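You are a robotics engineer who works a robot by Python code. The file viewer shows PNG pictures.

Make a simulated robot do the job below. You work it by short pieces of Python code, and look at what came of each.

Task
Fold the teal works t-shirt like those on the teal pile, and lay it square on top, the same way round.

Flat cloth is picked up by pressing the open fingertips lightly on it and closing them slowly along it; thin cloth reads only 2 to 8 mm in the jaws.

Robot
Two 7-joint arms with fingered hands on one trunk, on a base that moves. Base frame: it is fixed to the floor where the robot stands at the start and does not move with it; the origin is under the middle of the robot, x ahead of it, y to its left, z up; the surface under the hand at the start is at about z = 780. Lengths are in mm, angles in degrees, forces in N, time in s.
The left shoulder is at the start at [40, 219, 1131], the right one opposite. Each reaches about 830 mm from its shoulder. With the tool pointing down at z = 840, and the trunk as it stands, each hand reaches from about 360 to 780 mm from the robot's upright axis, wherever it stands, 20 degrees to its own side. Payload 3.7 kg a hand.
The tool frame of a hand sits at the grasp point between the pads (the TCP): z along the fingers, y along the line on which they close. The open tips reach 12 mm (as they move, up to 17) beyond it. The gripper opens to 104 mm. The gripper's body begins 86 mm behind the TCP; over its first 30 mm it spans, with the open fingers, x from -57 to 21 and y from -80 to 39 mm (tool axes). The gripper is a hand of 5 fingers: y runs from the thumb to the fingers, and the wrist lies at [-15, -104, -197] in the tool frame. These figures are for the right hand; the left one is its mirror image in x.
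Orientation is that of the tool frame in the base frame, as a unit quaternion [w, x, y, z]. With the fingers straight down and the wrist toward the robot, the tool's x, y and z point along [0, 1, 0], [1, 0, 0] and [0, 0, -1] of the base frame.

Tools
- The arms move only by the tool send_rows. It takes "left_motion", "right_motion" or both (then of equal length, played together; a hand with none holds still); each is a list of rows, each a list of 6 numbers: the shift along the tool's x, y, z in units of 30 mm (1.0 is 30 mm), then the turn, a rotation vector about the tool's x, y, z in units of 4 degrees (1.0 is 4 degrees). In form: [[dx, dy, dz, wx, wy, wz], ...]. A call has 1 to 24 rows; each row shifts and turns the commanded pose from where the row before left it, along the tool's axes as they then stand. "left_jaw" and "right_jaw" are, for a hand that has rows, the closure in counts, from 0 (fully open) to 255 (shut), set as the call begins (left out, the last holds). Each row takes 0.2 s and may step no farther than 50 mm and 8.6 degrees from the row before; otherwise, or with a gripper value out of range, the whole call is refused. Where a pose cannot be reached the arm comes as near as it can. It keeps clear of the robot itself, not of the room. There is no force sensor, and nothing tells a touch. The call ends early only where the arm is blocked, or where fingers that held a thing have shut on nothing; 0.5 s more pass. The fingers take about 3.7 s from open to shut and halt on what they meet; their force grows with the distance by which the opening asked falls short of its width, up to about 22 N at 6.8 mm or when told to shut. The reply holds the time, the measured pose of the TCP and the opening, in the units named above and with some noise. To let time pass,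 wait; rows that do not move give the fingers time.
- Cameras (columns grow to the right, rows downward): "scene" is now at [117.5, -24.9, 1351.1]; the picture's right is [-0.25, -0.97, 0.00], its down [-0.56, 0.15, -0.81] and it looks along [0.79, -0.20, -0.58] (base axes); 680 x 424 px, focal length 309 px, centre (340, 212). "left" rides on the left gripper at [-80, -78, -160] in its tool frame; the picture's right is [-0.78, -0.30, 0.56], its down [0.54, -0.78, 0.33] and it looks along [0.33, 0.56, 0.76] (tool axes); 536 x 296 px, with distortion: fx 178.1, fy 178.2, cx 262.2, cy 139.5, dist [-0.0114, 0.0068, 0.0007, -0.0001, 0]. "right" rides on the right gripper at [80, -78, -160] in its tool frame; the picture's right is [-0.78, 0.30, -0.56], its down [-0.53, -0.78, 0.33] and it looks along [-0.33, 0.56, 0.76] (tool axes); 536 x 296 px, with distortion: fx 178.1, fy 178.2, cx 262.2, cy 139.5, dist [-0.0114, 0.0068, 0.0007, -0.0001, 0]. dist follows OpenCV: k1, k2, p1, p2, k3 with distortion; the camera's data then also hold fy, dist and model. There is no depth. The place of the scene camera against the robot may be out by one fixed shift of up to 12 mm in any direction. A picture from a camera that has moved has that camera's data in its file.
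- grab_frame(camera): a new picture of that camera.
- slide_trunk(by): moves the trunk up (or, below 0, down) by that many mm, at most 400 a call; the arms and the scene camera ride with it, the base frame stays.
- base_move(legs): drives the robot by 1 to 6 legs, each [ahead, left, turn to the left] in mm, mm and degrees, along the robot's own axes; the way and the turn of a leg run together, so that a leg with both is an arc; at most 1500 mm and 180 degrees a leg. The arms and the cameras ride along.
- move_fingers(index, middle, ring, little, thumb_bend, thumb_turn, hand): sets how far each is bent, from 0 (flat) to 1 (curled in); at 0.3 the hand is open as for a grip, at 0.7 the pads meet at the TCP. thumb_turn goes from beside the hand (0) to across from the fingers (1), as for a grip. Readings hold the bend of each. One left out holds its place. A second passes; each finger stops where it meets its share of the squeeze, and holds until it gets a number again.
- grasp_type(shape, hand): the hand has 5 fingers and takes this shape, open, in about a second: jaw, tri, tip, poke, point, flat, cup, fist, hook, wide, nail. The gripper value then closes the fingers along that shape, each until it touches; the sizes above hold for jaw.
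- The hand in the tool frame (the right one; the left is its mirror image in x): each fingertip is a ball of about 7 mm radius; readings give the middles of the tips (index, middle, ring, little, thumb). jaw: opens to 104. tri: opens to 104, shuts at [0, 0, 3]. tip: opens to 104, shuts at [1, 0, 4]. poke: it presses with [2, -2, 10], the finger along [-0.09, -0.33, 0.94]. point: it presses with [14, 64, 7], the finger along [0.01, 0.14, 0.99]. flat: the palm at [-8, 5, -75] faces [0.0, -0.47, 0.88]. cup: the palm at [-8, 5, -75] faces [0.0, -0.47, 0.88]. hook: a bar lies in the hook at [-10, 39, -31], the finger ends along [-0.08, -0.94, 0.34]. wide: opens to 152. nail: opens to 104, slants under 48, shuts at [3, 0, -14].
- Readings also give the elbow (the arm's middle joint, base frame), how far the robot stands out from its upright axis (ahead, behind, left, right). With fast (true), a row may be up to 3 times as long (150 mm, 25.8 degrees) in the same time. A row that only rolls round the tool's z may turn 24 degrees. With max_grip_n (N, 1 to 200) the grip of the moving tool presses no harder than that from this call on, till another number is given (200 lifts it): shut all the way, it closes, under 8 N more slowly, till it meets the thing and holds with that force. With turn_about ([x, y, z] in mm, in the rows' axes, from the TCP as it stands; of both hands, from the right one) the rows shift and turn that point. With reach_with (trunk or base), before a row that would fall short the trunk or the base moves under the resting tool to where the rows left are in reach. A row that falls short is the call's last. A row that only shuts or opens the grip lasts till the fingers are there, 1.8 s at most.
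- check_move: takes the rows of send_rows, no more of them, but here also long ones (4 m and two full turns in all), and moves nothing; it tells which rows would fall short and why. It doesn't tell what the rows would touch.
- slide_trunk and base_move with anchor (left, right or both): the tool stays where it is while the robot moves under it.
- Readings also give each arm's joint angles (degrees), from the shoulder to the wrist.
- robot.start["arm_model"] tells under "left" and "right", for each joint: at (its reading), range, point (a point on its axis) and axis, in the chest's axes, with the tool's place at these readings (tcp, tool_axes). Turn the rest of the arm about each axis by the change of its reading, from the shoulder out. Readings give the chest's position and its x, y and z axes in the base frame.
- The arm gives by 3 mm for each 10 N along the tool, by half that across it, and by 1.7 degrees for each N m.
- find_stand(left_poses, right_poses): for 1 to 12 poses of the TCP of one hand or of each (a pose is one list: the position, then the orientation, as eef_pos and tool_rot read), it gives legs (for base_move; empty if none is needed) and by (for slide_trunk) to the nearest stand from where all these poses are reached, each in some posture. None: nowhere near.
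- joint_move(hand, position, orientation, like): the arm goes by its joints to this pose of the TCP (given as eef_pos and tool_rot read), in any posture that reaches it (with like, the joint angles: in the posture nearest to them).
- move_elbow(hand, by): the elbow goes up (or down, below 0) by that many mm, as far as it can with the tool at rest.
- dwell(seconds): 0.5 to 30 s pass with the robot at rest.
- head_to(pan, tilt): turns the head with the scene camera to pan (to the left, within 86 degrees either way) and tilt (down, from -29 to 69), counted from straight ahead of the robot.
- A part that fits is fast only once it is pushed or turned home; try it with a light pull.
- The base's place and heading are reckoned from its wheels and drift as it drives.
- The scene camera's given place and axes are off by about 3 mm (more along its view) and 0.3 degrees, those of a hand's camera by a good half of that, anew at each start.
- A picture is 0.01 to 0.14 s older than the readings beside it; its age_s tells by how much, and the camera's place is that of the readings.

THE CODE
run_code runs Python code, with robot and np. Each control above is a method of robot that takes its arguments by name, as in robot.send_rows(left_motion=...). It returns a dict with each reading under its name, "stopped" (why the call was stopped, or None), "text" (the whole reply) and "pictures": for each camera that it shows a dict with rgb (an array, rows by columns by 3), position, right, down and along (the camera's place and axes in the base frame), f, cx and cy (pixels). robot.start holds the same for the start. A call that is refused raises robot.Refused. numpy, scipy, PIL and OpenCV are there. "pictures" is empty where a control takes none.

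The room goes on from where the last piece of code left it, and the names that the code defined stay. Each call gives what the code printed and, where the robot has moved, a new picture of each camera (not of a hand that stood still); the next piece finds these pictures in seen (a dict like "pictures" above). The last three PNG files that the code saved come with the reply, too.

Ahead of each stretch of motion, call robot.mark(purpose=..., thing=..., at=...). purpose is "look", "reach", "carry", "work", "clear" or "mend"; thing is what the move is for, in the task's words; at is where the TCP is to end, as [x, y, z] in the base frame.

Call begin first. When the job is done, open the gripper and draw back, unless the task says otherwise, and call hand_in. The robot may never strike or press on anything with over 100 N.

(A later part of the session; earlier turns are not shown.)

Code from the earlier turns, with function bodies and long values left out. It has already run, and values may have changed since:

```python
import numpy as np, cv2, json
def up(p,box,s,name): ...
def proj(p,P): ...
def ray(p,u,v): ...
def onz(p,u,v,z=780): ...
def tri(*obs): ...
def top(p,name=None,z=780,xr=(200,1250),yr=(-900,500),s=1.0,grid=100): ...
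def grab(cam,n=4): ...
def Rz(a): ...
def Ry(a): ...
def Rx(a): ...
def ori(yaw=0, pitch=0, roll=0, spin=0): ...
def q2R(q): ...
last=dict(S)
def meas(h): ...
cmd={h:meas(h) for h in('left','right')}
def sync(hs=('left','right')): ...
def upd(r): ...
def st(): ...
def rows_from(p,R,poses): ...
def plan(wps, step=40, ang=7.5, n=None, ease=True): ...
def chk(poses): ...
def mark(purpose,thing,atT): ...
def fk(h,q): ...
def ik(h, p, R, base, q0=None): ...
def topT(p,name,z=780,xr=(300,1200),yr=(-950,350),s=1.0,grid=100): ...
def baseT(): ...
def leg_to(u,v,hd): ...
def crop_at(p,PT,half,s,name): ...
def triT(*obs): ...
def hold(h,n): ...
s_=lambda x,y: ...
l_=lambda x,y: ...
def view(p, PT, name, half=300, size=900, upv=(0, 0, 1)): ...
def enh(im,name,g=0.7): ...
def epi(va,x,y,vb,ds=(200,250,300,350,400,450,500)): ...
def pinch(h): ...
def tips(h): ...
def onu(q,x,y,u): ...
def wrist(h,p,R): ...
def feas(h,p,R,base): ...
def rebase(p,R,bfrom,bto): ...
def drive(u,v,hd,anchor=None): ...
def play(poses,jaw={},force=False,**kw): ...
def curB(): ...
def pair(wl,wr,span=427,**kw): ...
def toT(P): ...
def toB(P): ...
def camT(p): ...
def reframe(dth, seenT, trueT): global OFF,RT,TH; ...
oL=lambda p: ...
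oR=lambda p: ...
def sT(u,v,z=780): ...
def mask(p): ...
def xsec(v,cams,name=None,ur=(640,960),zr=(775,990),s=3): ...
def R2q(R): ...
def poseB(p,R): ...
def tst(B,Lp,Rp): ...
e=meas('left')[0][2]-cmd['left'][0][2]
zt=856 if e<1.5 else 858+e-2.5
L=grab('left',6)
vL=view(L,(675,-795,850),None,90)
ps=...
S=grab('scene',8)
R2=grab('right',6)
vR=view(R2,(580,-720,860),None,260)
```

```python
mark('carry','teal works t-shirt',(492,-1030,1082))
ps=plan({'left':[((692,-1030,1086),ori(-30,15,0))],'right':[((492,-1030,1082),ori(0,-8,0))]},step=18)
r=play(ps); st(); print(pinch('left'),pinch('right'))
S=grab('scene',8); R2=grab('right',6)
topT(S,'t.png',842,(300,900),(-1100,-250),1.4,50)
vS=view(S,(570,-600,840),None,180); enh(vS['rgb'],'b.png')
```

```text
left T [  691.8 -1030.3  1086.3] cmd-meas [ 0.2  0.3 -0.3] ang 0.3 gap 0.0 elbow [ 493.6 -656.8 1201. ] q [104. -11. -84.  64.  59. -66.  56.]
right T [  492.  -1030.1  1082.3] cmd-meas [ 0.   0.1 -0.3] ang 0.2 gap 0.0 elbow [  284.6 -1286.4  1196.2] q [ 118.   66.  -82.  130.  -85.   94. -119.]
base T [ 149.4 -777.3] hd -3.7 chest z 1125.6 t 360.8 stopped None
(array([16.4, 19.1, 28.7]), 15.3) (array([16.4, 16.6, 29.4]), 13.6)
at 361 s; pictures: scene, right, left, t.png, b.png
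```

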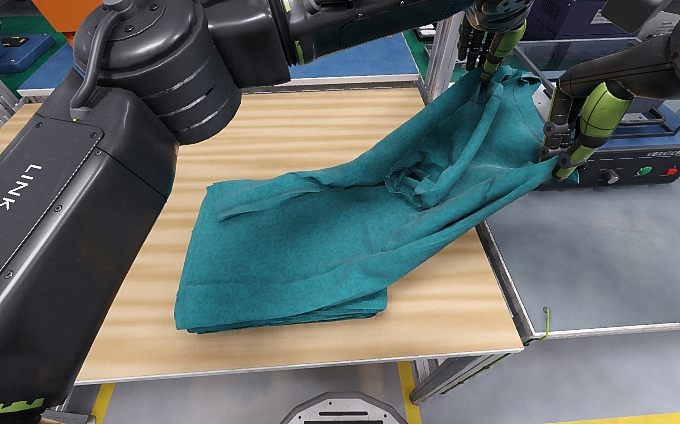

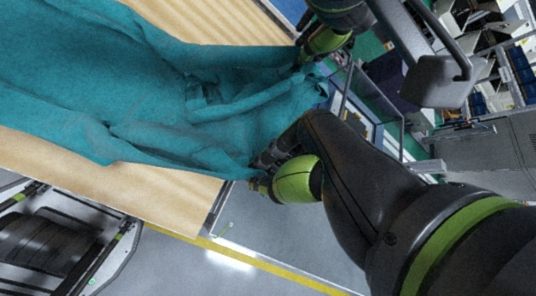

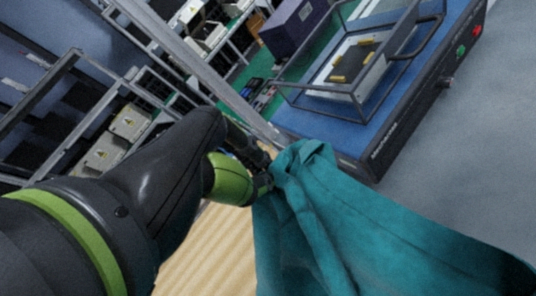

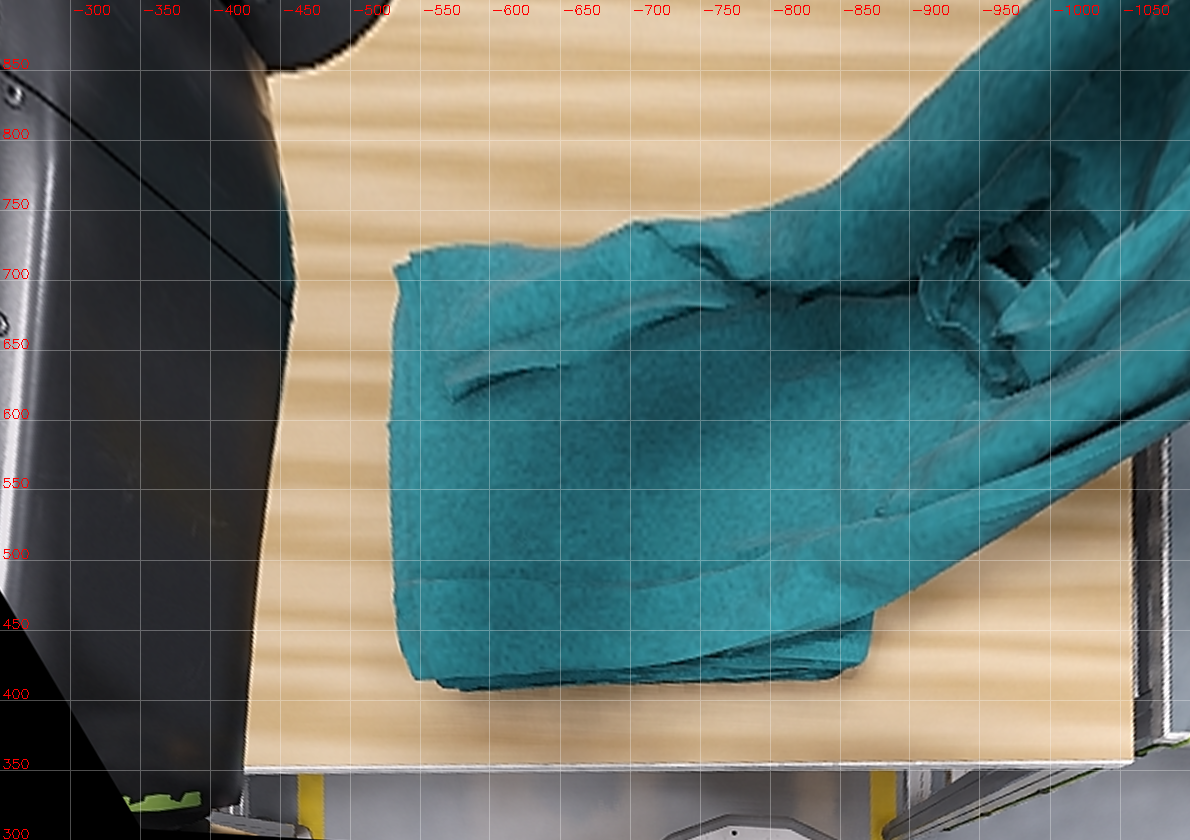

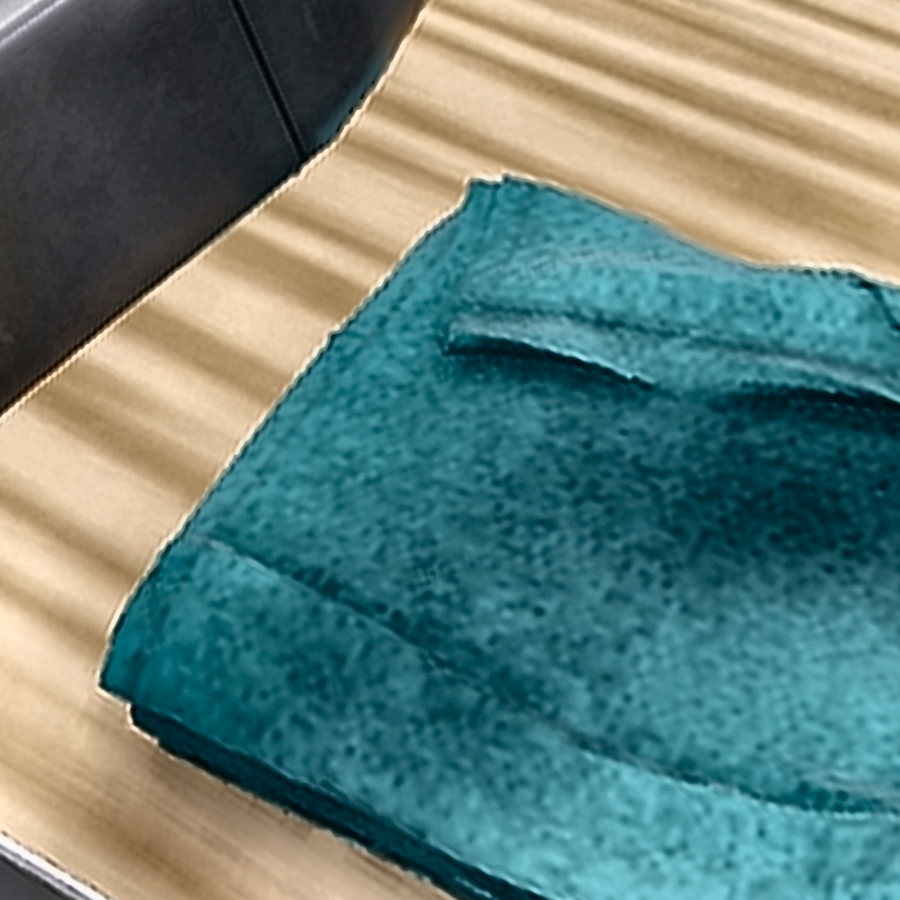

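```python
ps=plan({'left':[((690,-1054,1098),None),((690,-1030,1072),None),((690,-1000,1052),ori(-27,12,0))],'right':[((490,-1054,1094),None),((490,-1030,1068),None),((490,-1000,1048),ori(0,-8,0))]},step=14)
r=play(ps); st(); print(pinch('left'),pinch('right'))
S=grab('scene',8); R2=grab('right',6)
topT(S,'t.png',842,(300,900),(-1100,-250),1.4,50)
vR=view(R2,(570,-830,870),None,220); enh(vR['rgb'],'b.png')
```

```text
left T [  689.1 -1000.6  1051.9] cmd-meas [0.9 0.6 0.1] ang 0.2 gap 0.0 elbow [ 501.6 -634.2 1199.2] q [103.  -7. -89.  70.  61. -67.  62.]
right T [  489.5 -1001.2  1048.5] cmd-meas [ 0.5  1.2 -0.5] ang 0.1 gap 0.0 elbow [  303.7 -1278.5  1196.8] q [ 115.   63.  -85.  135.  -90.   91. -111.]
base T [ 149.4 -777.3] hd -3.7 chest z 1126.6 t 363.3 stopped None
(array([16.4, 19.1, 28.7]), 15.3) (array([16.4, 16.6, 29.4]), 13.6)
at 364 s; pictures: scene, right, left, t.png, b.png
```

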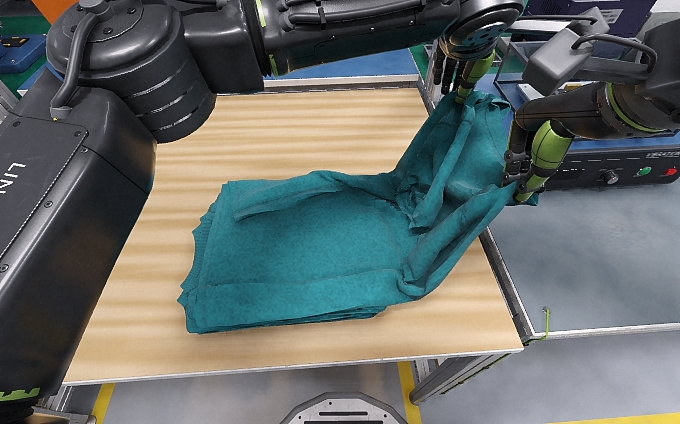

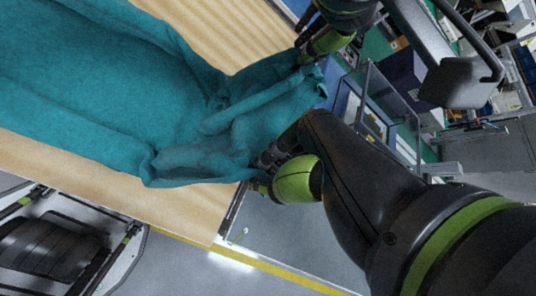

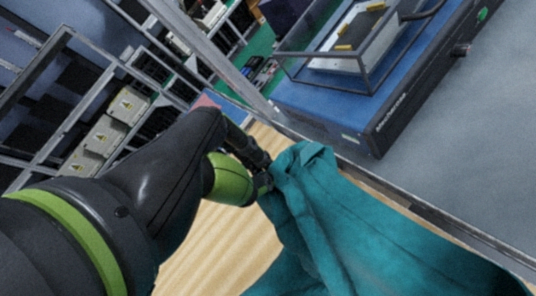

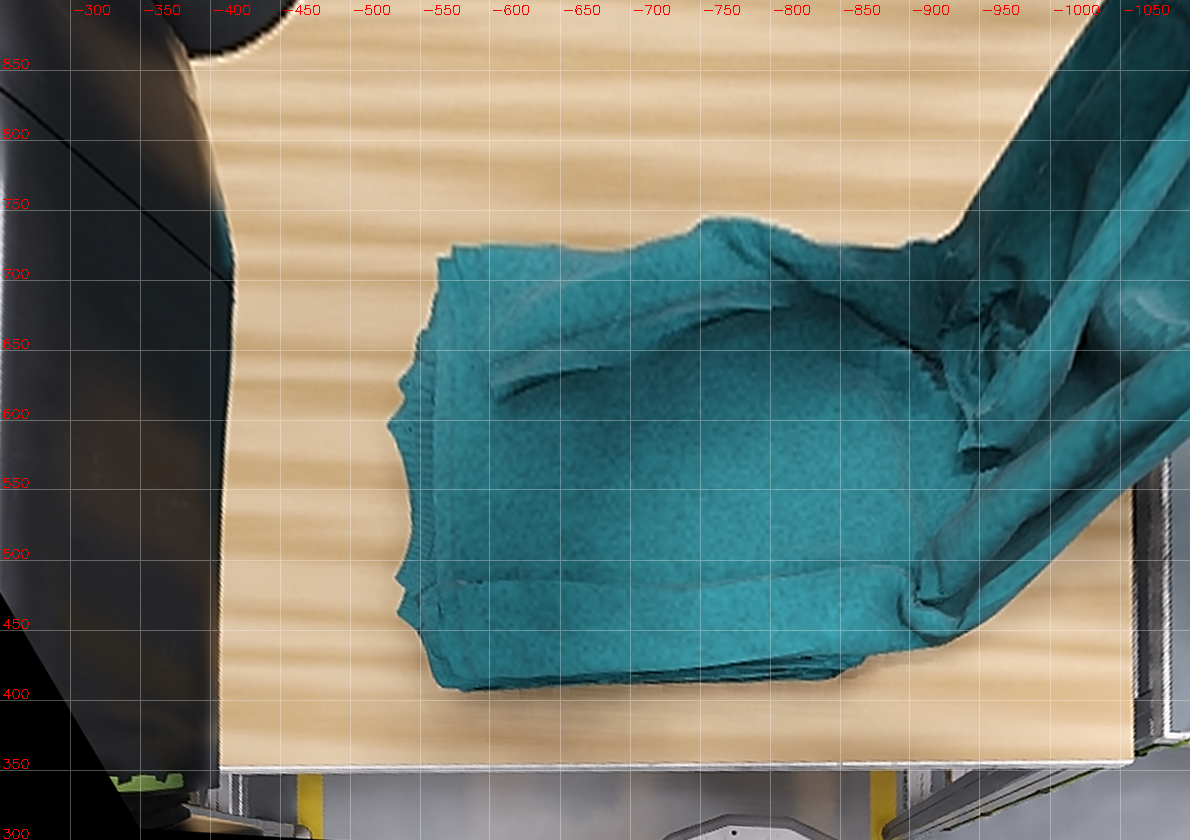

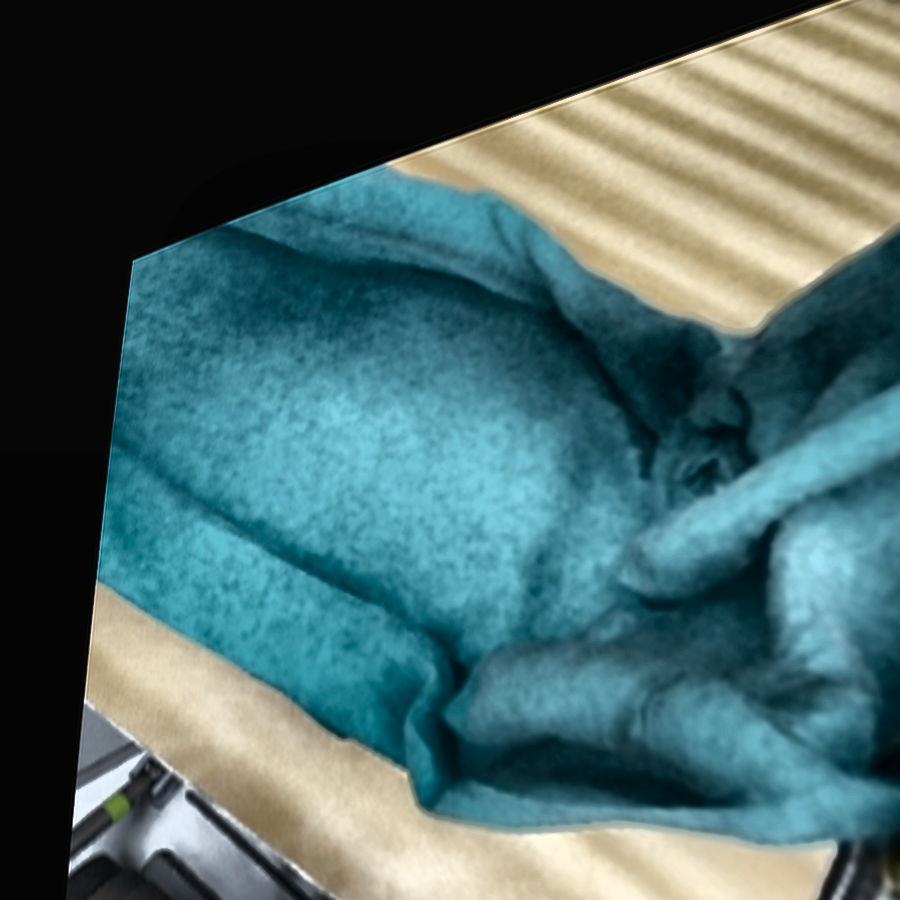

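```python
mark('work','teal works t-shirt',(474,-618,885))
r=drive(132,-545,-3.2); st()
ps=plan({'left':[((674,-700,1010),ori(-22,8,-20)),((676,-650,950),ori(-18,3,-38))],'right':[((474,-700,1006),ori(6,-4,-18)),((474,-650,946),ori(12,0,-34))]},step=20)
print(chk(ps)[:300])
r=play(ps); st(); print(pinch('left'),pinch('right'))
S=grab('scene',8); R2=grab('right',6); L=grab('left',6)
topT(S,'t.png',860,(300,900),(-1100,-250),1.4,50)
vR=view(R2,(580,-680,900),None,180); enh(vR['rgb'],'b.png')
vL=view(L,(600,-720,890),None,200); enh(vL['rgb'],'c.png')
```

```text
left T [ 673.5 -747.7 1052.3] cmd-meas [0. 0. 0.] ang 0.0 gap 0.0 elbow [ 479.2 -385.6 1199.2] q [103.  -7. -89.  70.  61. -67.  61.]
right T [ 473.8 -751.4 1048.2] cmd-meas [0. 0. 0.] ang 0.0 gap 0.0 elbow [  292.3 -1032.2  1197. ] q [ 115.   63.  -85.  135.  -90.   91. -111.]
base T [ 129.5 -533.2] hd -2.4 chest z 1126.7 t 366.0 stopped None
every row is in reach
left fingertips at the last pose, as now bent (base frame): [[845.0, -433.0, 951.0], [847.0, -419.0, 940.0], [843.0, -404.0, 933.0], [845.0, -384.0, 933.0], [832.0, -427.0, 947.0]]
right fingertips at the last pose, as now bent (base frame): [[651.0, -480.0, 938.0], [657.0, -49
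left T [ 676.3 -650.2  950.3] cmd-meas [-0.3  0.2 -0.3] ang 0.2 gap 0.0 elbow [ 478.8 -226.3 1077. ] q [ 80.  22. -82.  88.  66. -42.  68.]
right T [ 474.  -648.9  946.6] cmd-meas [-0.  -1.1 -0.6] ang 0.2 gap 0.0 elbow [ 439.7 -814.  1262.9] q [ 117.   12. -113.  137. -112.  100.  -83.]
base T [ 129.5 -533.2] hd -2.4 chest z 1127.4 t 369.0 stopped None
(array([15.5, 18. , 28. ]), 14.1) (array([15.7, 16.6, 29.4]), 13.2)
at 370 s; pictures: scene, right, left, t.png, b.png, c.png
```

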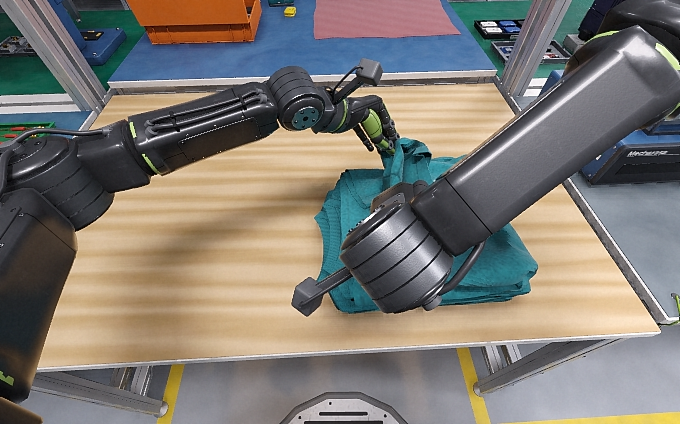

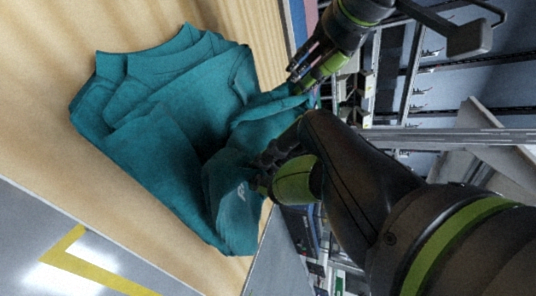

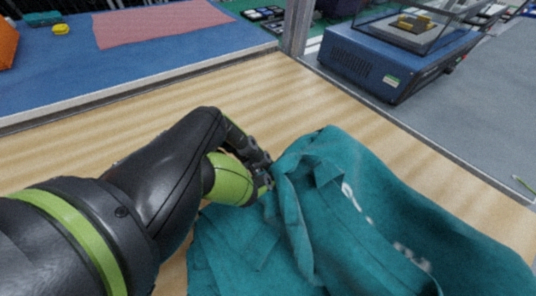

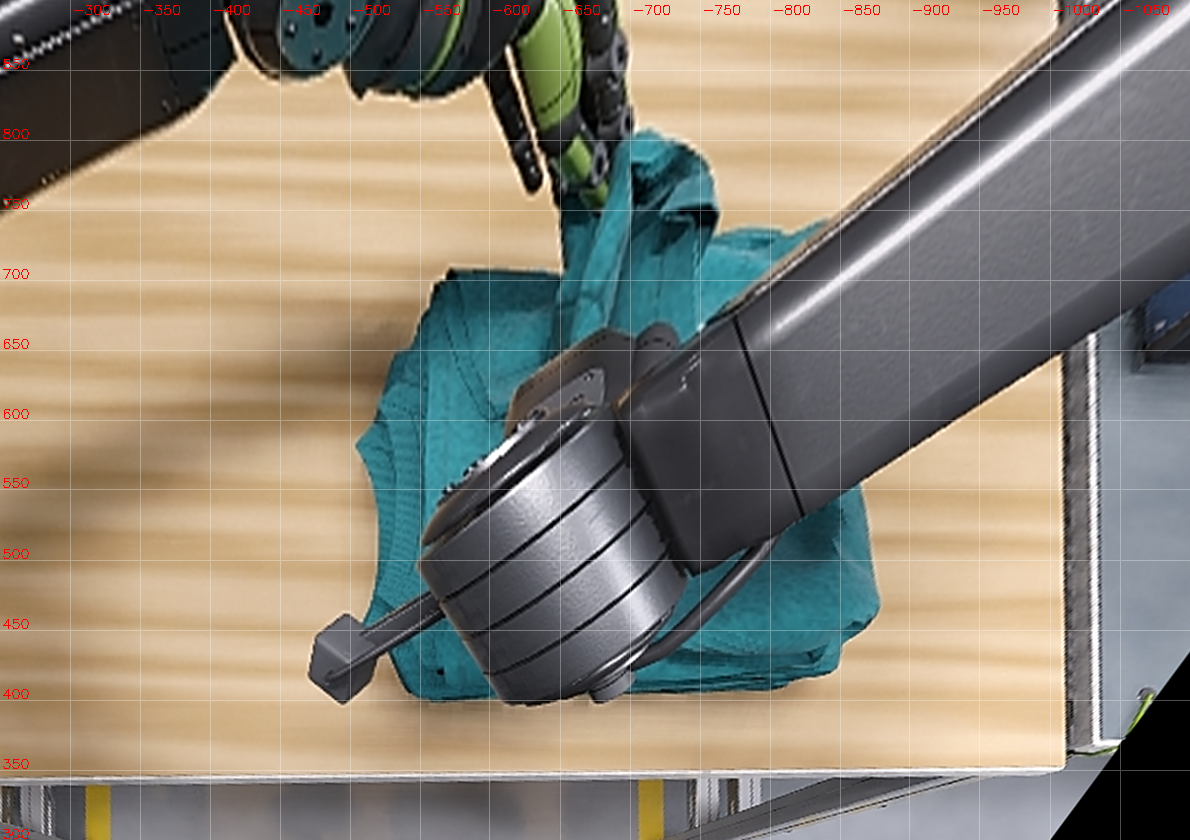

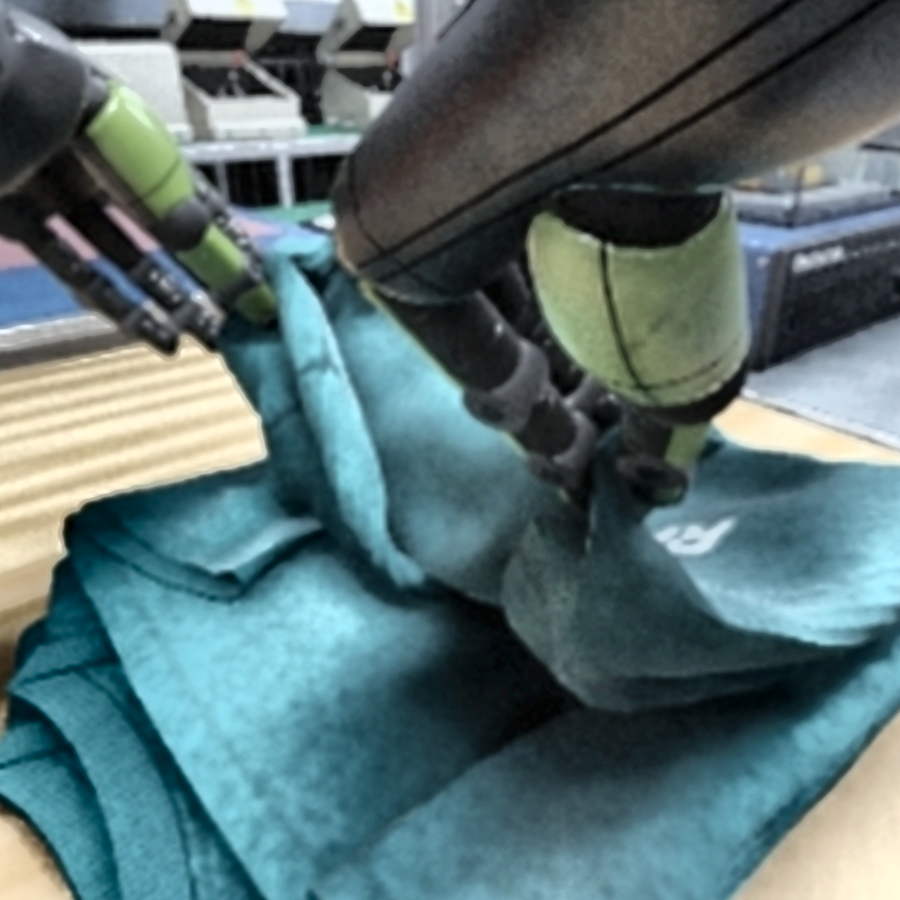

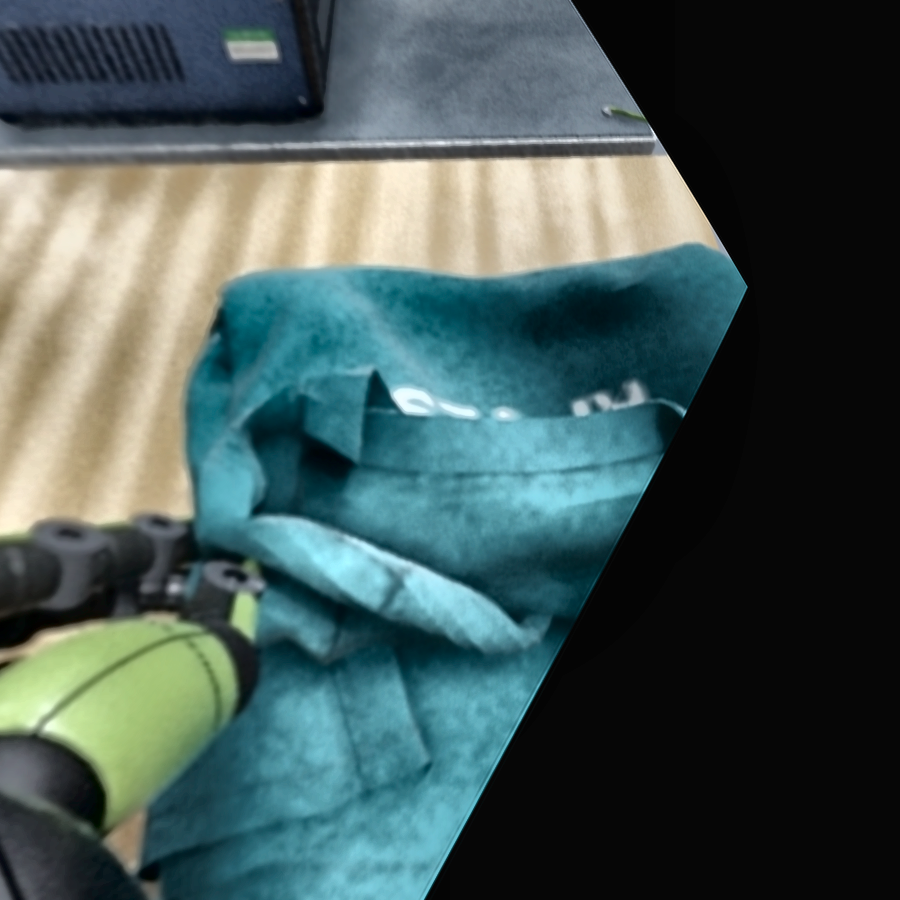

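```python
ps=plan({'left':[((680,-618,922),ori(-16,1,-48)),((684,-596,897),ori(-15,0,-56))],'right':[((470,-618,916),ori(14,0,-41)),((466,-596,886),ori(15,0,-46))]},step=12)
print(chk(ps)[:300])
r=play(ps); st(); print(pinch('left'),pinch('right'))
S=grab('scene',8); R2=grab('right',6); L=grab('left',6)
topT(S,'t.png',860,(300,900),(-1100,-250),1.4,50)
vR=view(R2,(580,-640,880),None,170); enh(vR['rgb'],'b.png')
vL=view(L,(590,-700,880),None,200); enh(vL['rgb'],'c.png')
```

```text
every row is in reach
left fingertips at the last pose, as now bent (base frame): [[838.0, -378.0, 900.0], [838.0, -368.0, 885.0], [833.0, -356.0, 874.0], [834.0, -337.0, 868.0], [824.0, -374.0, 895.0]]
right fingertips at the last pose, as now bent (base frame): [[627.0, -432.0, 877.0], [634.0, -44
left T [ 685.1 -596.2  896.3] cmd-meas [-1.1  0.2  0.7] ang 0.3 gap 0.0 elbow [ 440.6 -176.7 1014.9] q [ 65.  32. -77.  86.  86. -25.  49.]
right T [ 466.4 -595.8  885.6] cmd-meas [-0.4 -0.2  0.4] ang 0.1 gap 0.0 elbow [ 468.1 -708.7 1183. ] q [ 102.   -7. -117.  124. -118.  113.  -82.]
base T [ 129.5 -533.2] hd -2.4 chest z 1127.2 t 376.6 stopped None
(array([15.5, 18. , 28. ]), 14.1) (array([15.7, 16.6, 29.4]), 13.2)
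at 377 s; pictures: scene, right, left, t.png, b.png, c.png
```

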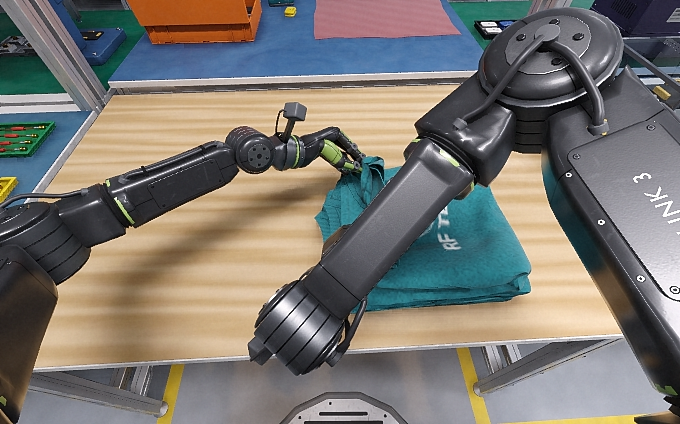

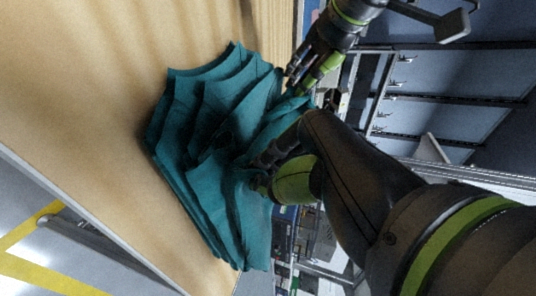

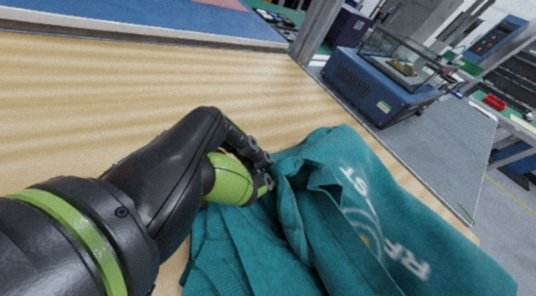

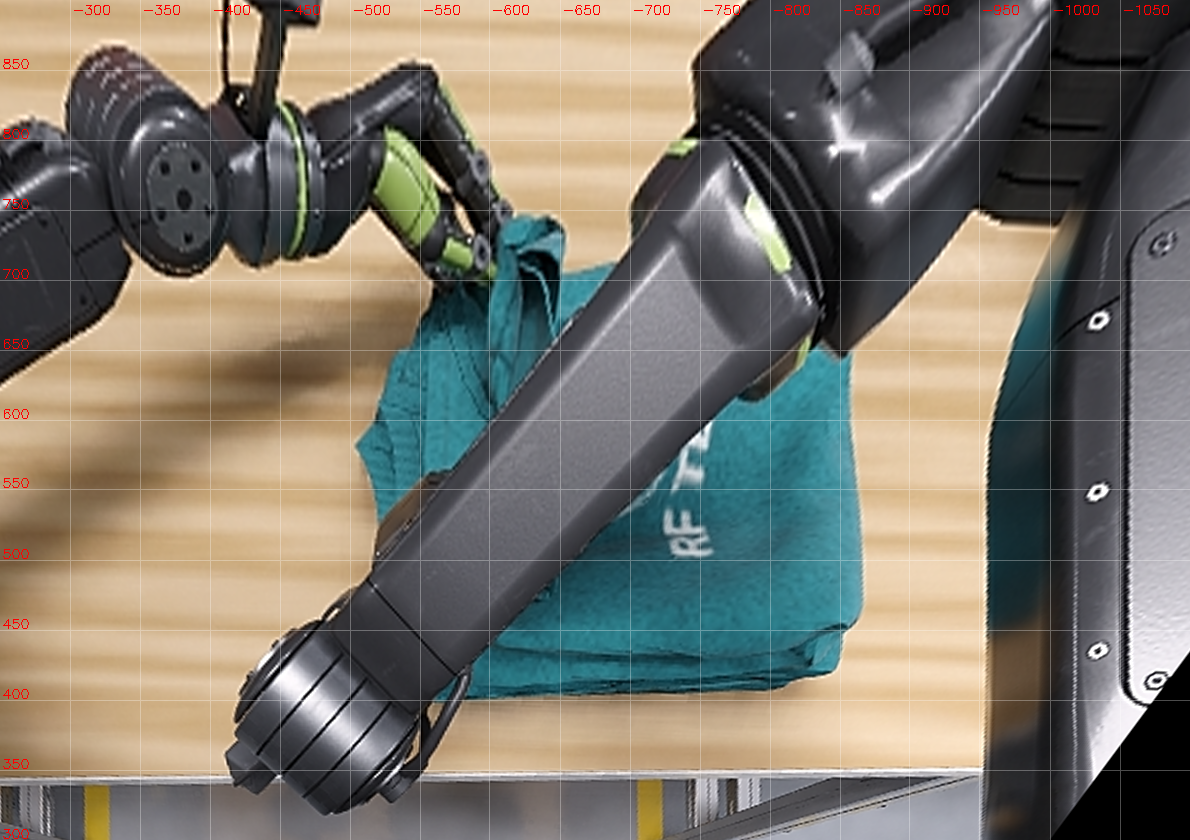

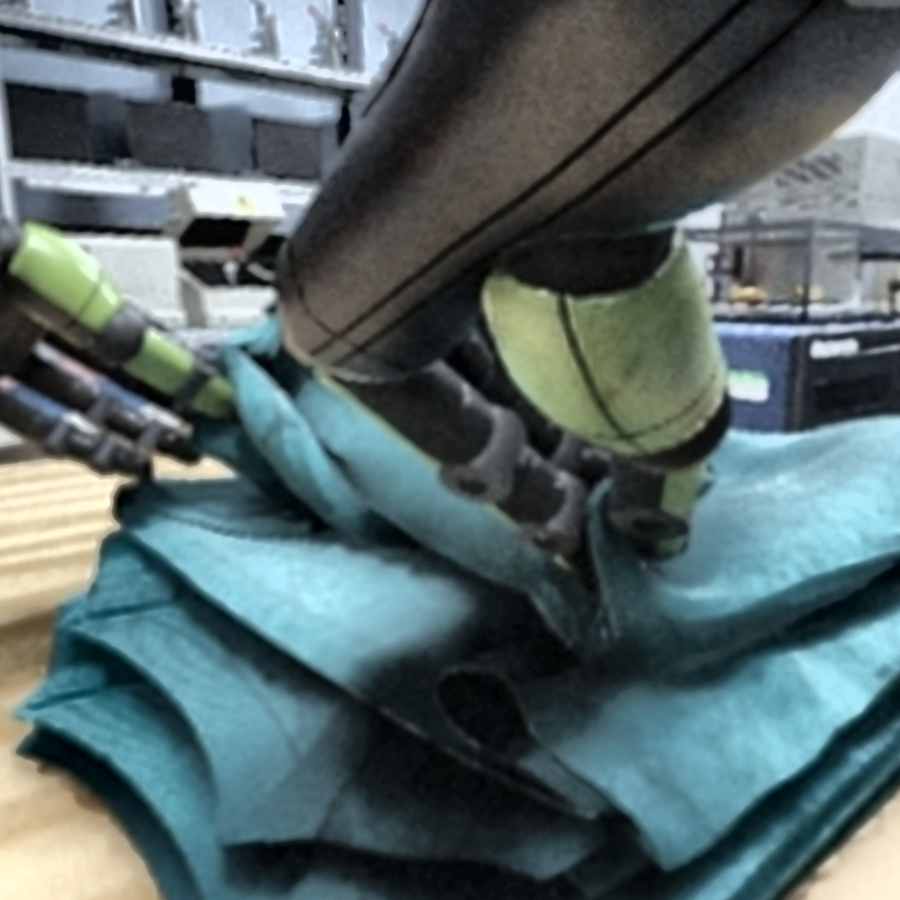

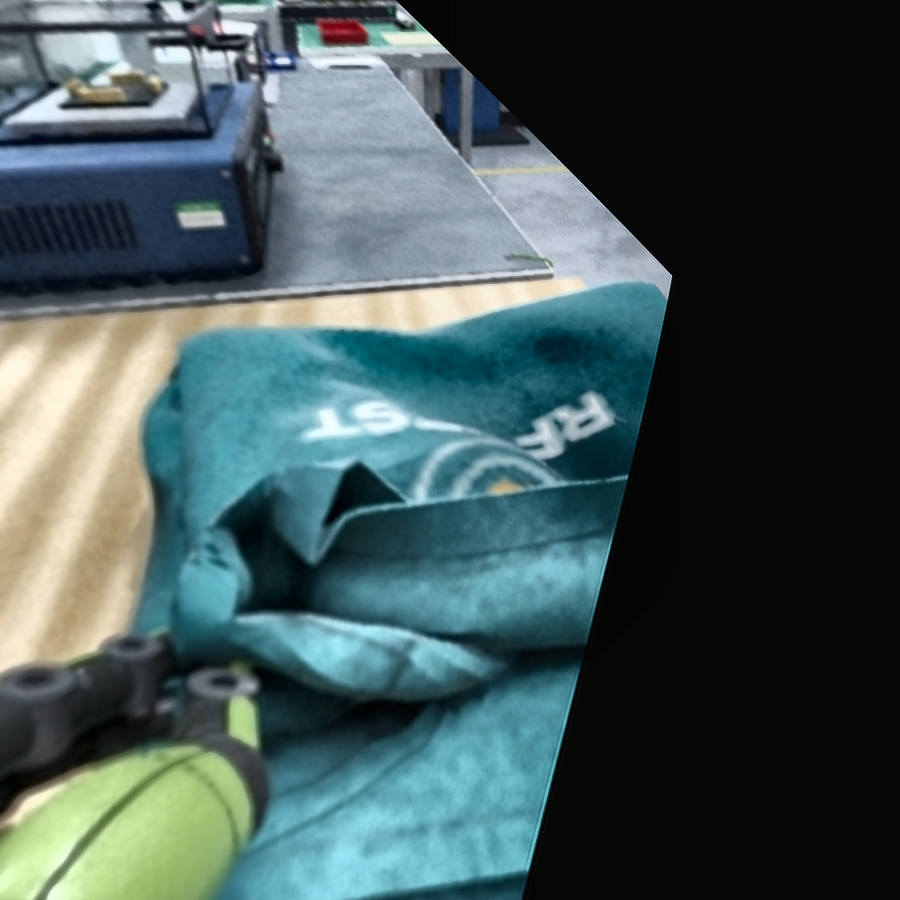

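```python
mark('clear','teal works t-shirt',(480,-720,1000))
r=play({'right':hold('right',5)},jaw={'right':160}); print(pinch('right'))
ps=plan({'right':[((462,-575,922),ori(15,0,-40)),((465,-610,985),ori(10,0,-22)),((480,-740,1010),ori(0,-8,0))]},step=35)
r=play(ps); st()
S=grab('scene',8); R2=grab('right',8); L=grab('left',6)
topT(S,'t.png',860,(350,800),(-950,-400),2,50)
vR=view(R2,(575,-620,880),None,170); enh(vR['rgb'],'b.png')
vS=view(S,(575,-620,880),None,170); enh(vS['rgb'],'c.png')
```

```text
(array([53. , 55.1, 60.2]), 53.3)
left T [ 684.9 -598.1  896.6] cmd-meas [-0.9  2.1  0.4] ang 0.2 gap 0.0 elbow [ 441.6 -176.9 1014.9] q [ 65.  32. -77.  86.  86. -25.  49.]
right T [ 479.7 -739.1 1010.4] cmd-meas [ 0.3 -0.9 -0.4] ang 0.3 gap 39.0 elbow [  302.  -1027.9  1198.1] q [ 115.   61.  -94.  137.  -97.   85. -106.]
base T [ 129.5 -533.2] hd -2.4 chest z 1126.7 t 381.6 stopped None
at 382 s; pictures: scene, right, t.png, b.png, c.png
```

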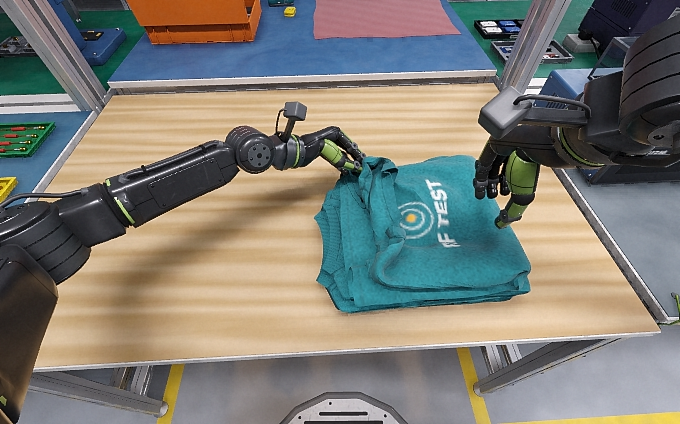

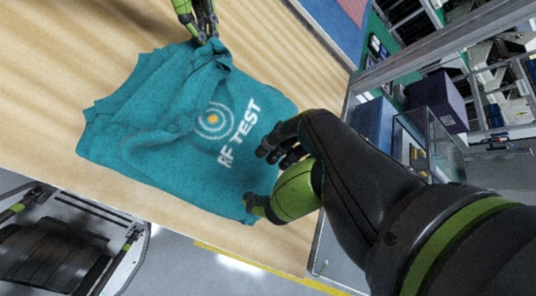

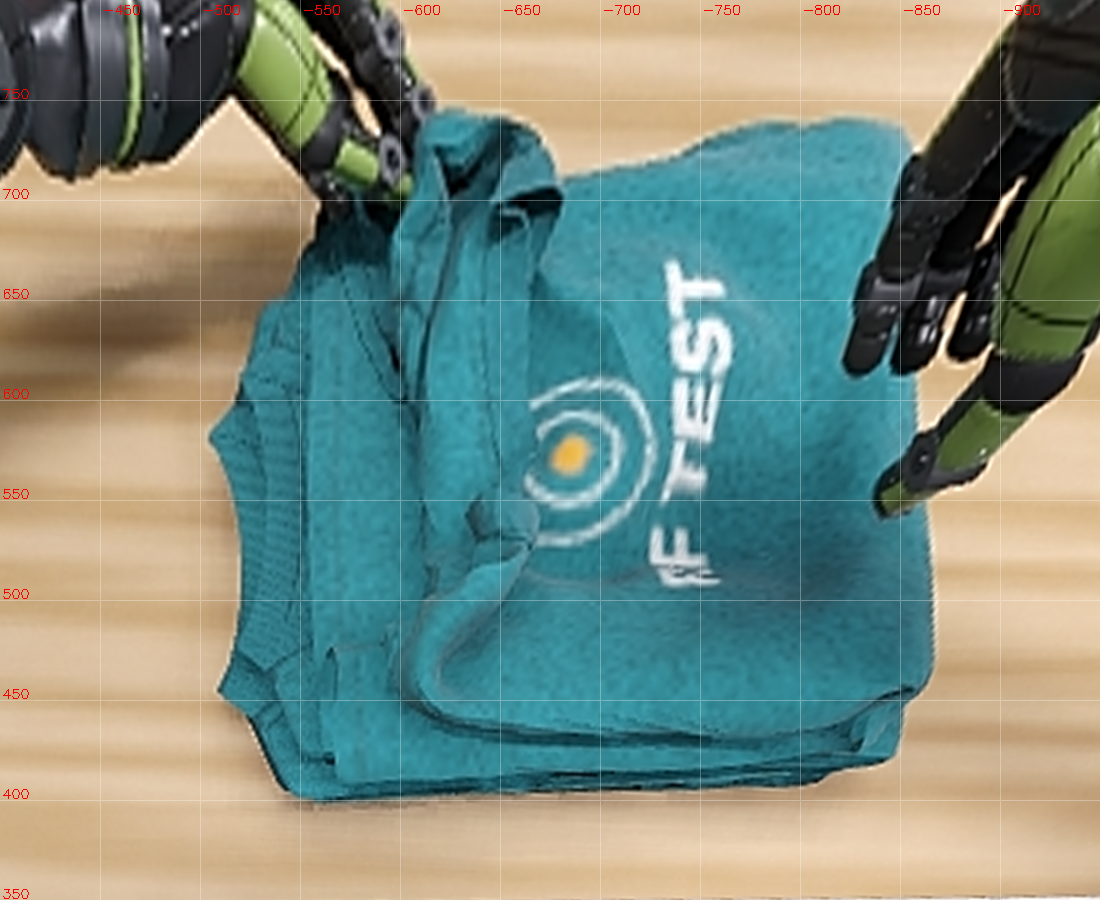

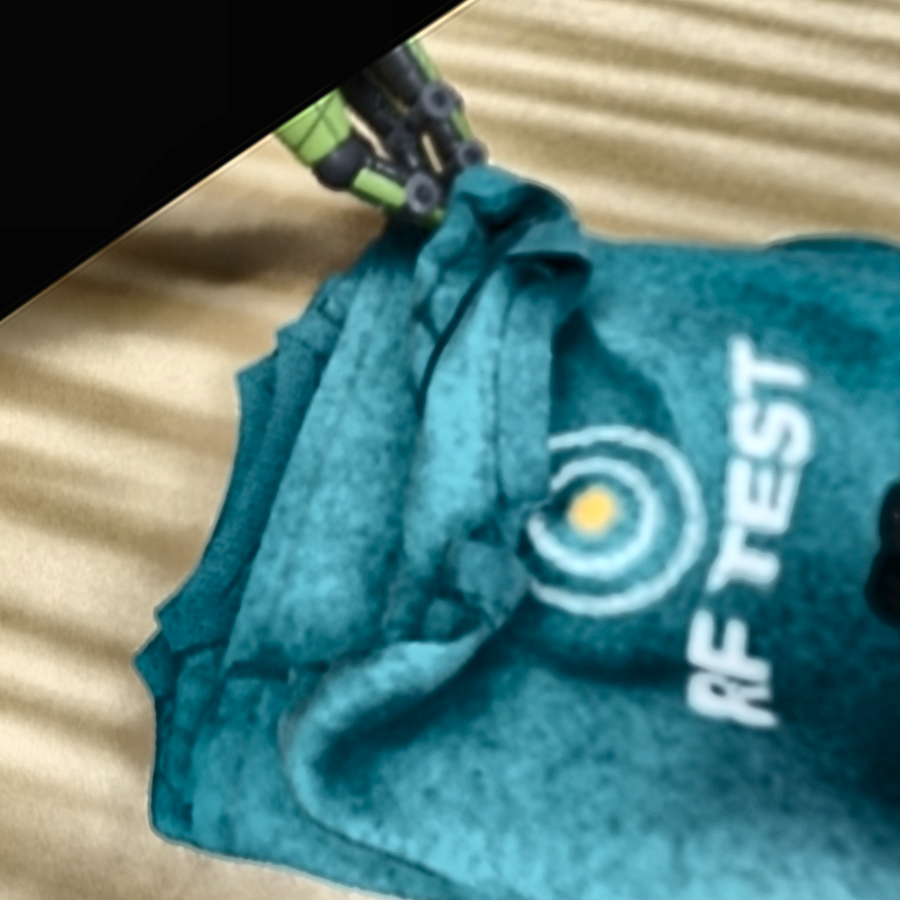

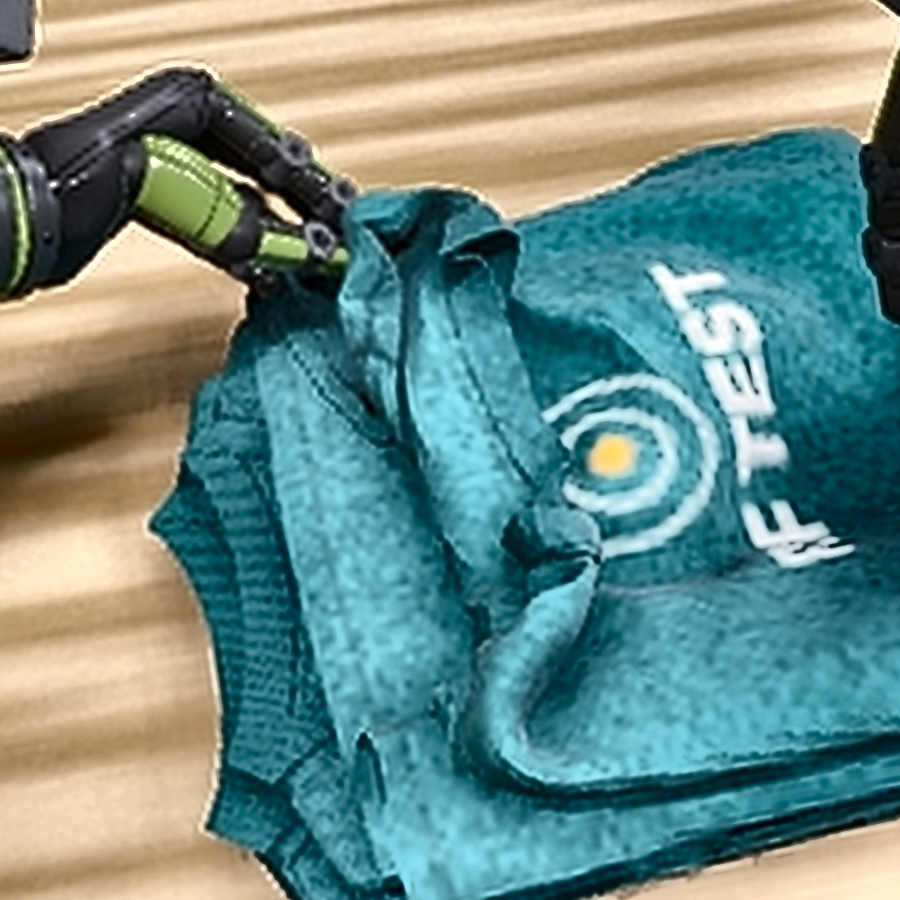

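```python
vL=view(L,(590,-660,880),None,150); enh(vL['rgb'],'a.png')
for k,(a,b) in {'dot':((592,511),(611,456)),'near collar':((524,590),(598,553)),'far collar':((586,275),(518,255)),'far rib in':((505,260),(443,260)),'T top':((735,340),(655,268)),'T foot':((806,373),(722,275)),'R top':((695,715),(778,565)),'R foot':((775,722),(852,550)),'ring bottom':((705,525),(718,440)),'hem near notch':((222,672),(358,735)),'pile tip':((137,657),(205,828)),'pile tip far':((238,378),(150,525))}.items(): print(k,tri((vR,*a),(vS,*b)))
print(vR['position'],vS['position'],vL['position'])
```

```text
dot (array([ 563.8, -678.4,  874.9]), [2.4, 2.4])
near collar (array([ 529.7, -661.7,  865.2]), [4.4, 4.4])
far collar (array([ 625.9, -656.9,  928.8]), [3.0, 3.0])
far rib in (array([ 622.7, -628. ,  934.2]), [1.6, 1.6])
T top (array([ 634.1, -716.8,  899.3]), [2.6, 2.6])
T foot (array([ 637. , -748.4,  884.6]), [2.4, 2.4])
R top (array([ 501.2, -723.6,  873. ]), [0.6, 0.6])
R foot (array([ 506.7, -754.2,  864.8]), [2.6, 2.6])
ring bottom (array([ 573.2, -724.3,  861.3]), [4.9, 4.9])
hem near notch (array([ 476.9, -562.3,  862.4]), [2.0, 2.0])
pile tip (array([ 485.7, -503.8,  797.3]), [0.7, 0.7])
pile tip far (array([ 625.1, -500. ,  804.1]), [1.0, 1.0])
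[ 426.1 -657.2 1179.8] [ 233.3 -537.6 1321.7] [ 632.4 -492.9 1052.8]
at 382 s; pictures: a.png
```

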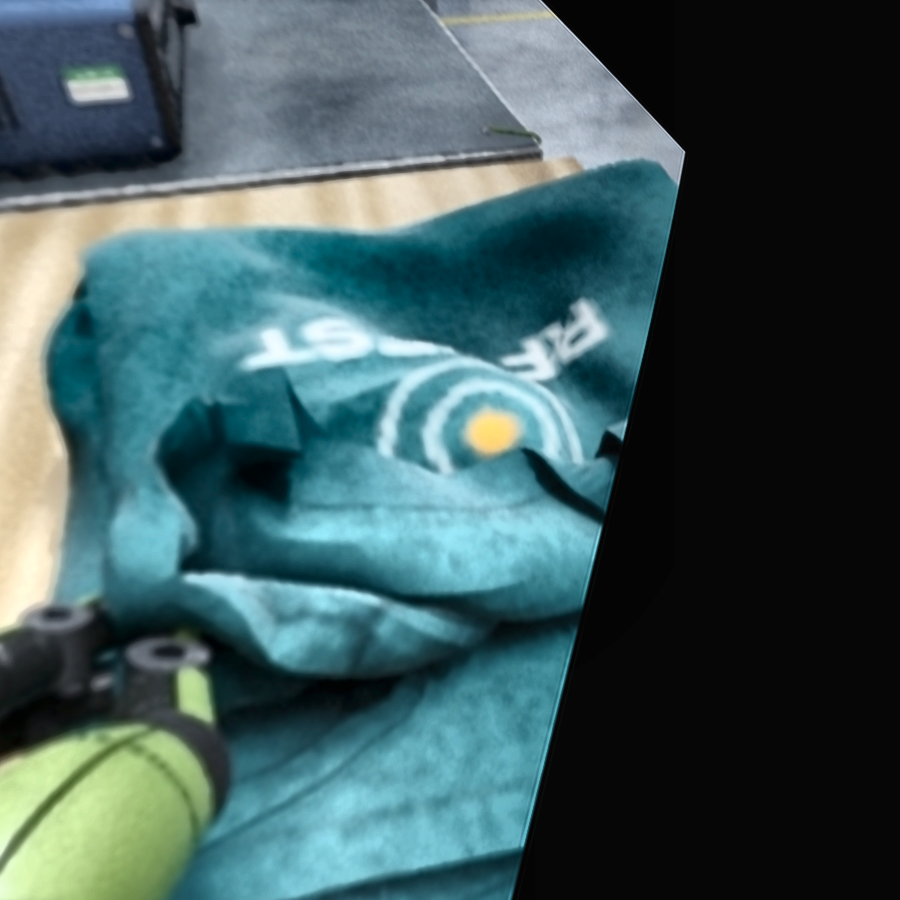

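```python
for k,(a,b,c) in {'dot':((592,511),(611,456),(490,433)),'T top':((735,340),(655,268),(243,367)),'T foot':((806,373),(722,275),(262,330)),'R foot':((775,722),(852,550),(588,300)),'far collar':((586,275),(518,255),(290,372)),'near rib':((548,500),(560,480),(525,452))}.items(): print(k,tri((vR,*a),(vS,*b),(vL,*c)))
```

```text
dot (array([ 569.4, -679.9,  865.3]), [2.7, 3.1, 0.6])
T top (array([ 653.4, -723.8,  877.5]), [3.8, 3.8, 1.6])
T foot (array([ 646. , -752.6,  873.8]), [2.6, 2.7, 0.5])
R foot (array([ 504.4, -752.1,  867.7]), [2.9, 3.1, 2.6])
far collar (array([ 634.4, -658.7,  921.2]), [3.2, 3.9, 2.7])
near rib (array([ 563.3, -660.1,  870.8]), [4.2, 4.2, 1.1])
at 382 s; pictures: none, as the robot has not moved
```

```python
mark('work','teal works t-shirt',(563,-530,878))
ps=plan({'right':[((545,-725,930),ori(8,4,0)),((563,-712,880),ori(10,6,0))]},step=32)
r=play(ps,jaw={'right':85}); st(); print(tips('right'))
R2=grab('right',6); vR=view(R2,(565,-670,875),None,110); enh(vR['rgb'],'a.png')
```

```text
left T [ 684.8 -598.1  896.8] cmd-meas [-0.8  2.1  0.2] ang 0.3 gap 0.0 elbow [ 441.6 -176.9 1014.9] q [ 65.  32. -77.  86.  86. -25.  50.]
right T [ 562.5 -711.3  880.2] cmd-meas [ 0.5 -0.7 -0.2] ang 0.2 gap 68.2 elbow [  337.3 -1015.8  1124. ] q [  91.   57. -104.  131. -142.   64. -103.]
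base T [ 129.5 -533.2] hd -2.4 chest z 1126.7 t 383.3 stopped None
[[ 602.8 -697.8  880.2]
 [ 606.  -714.9  880.2]
 [ 608.6 -731.7  884.9]
 [ 609.5 -745.7  897.4]
 [ 520.6 -718.4  872.6]]
at 383 s; pictures: scene, right, a.png
```

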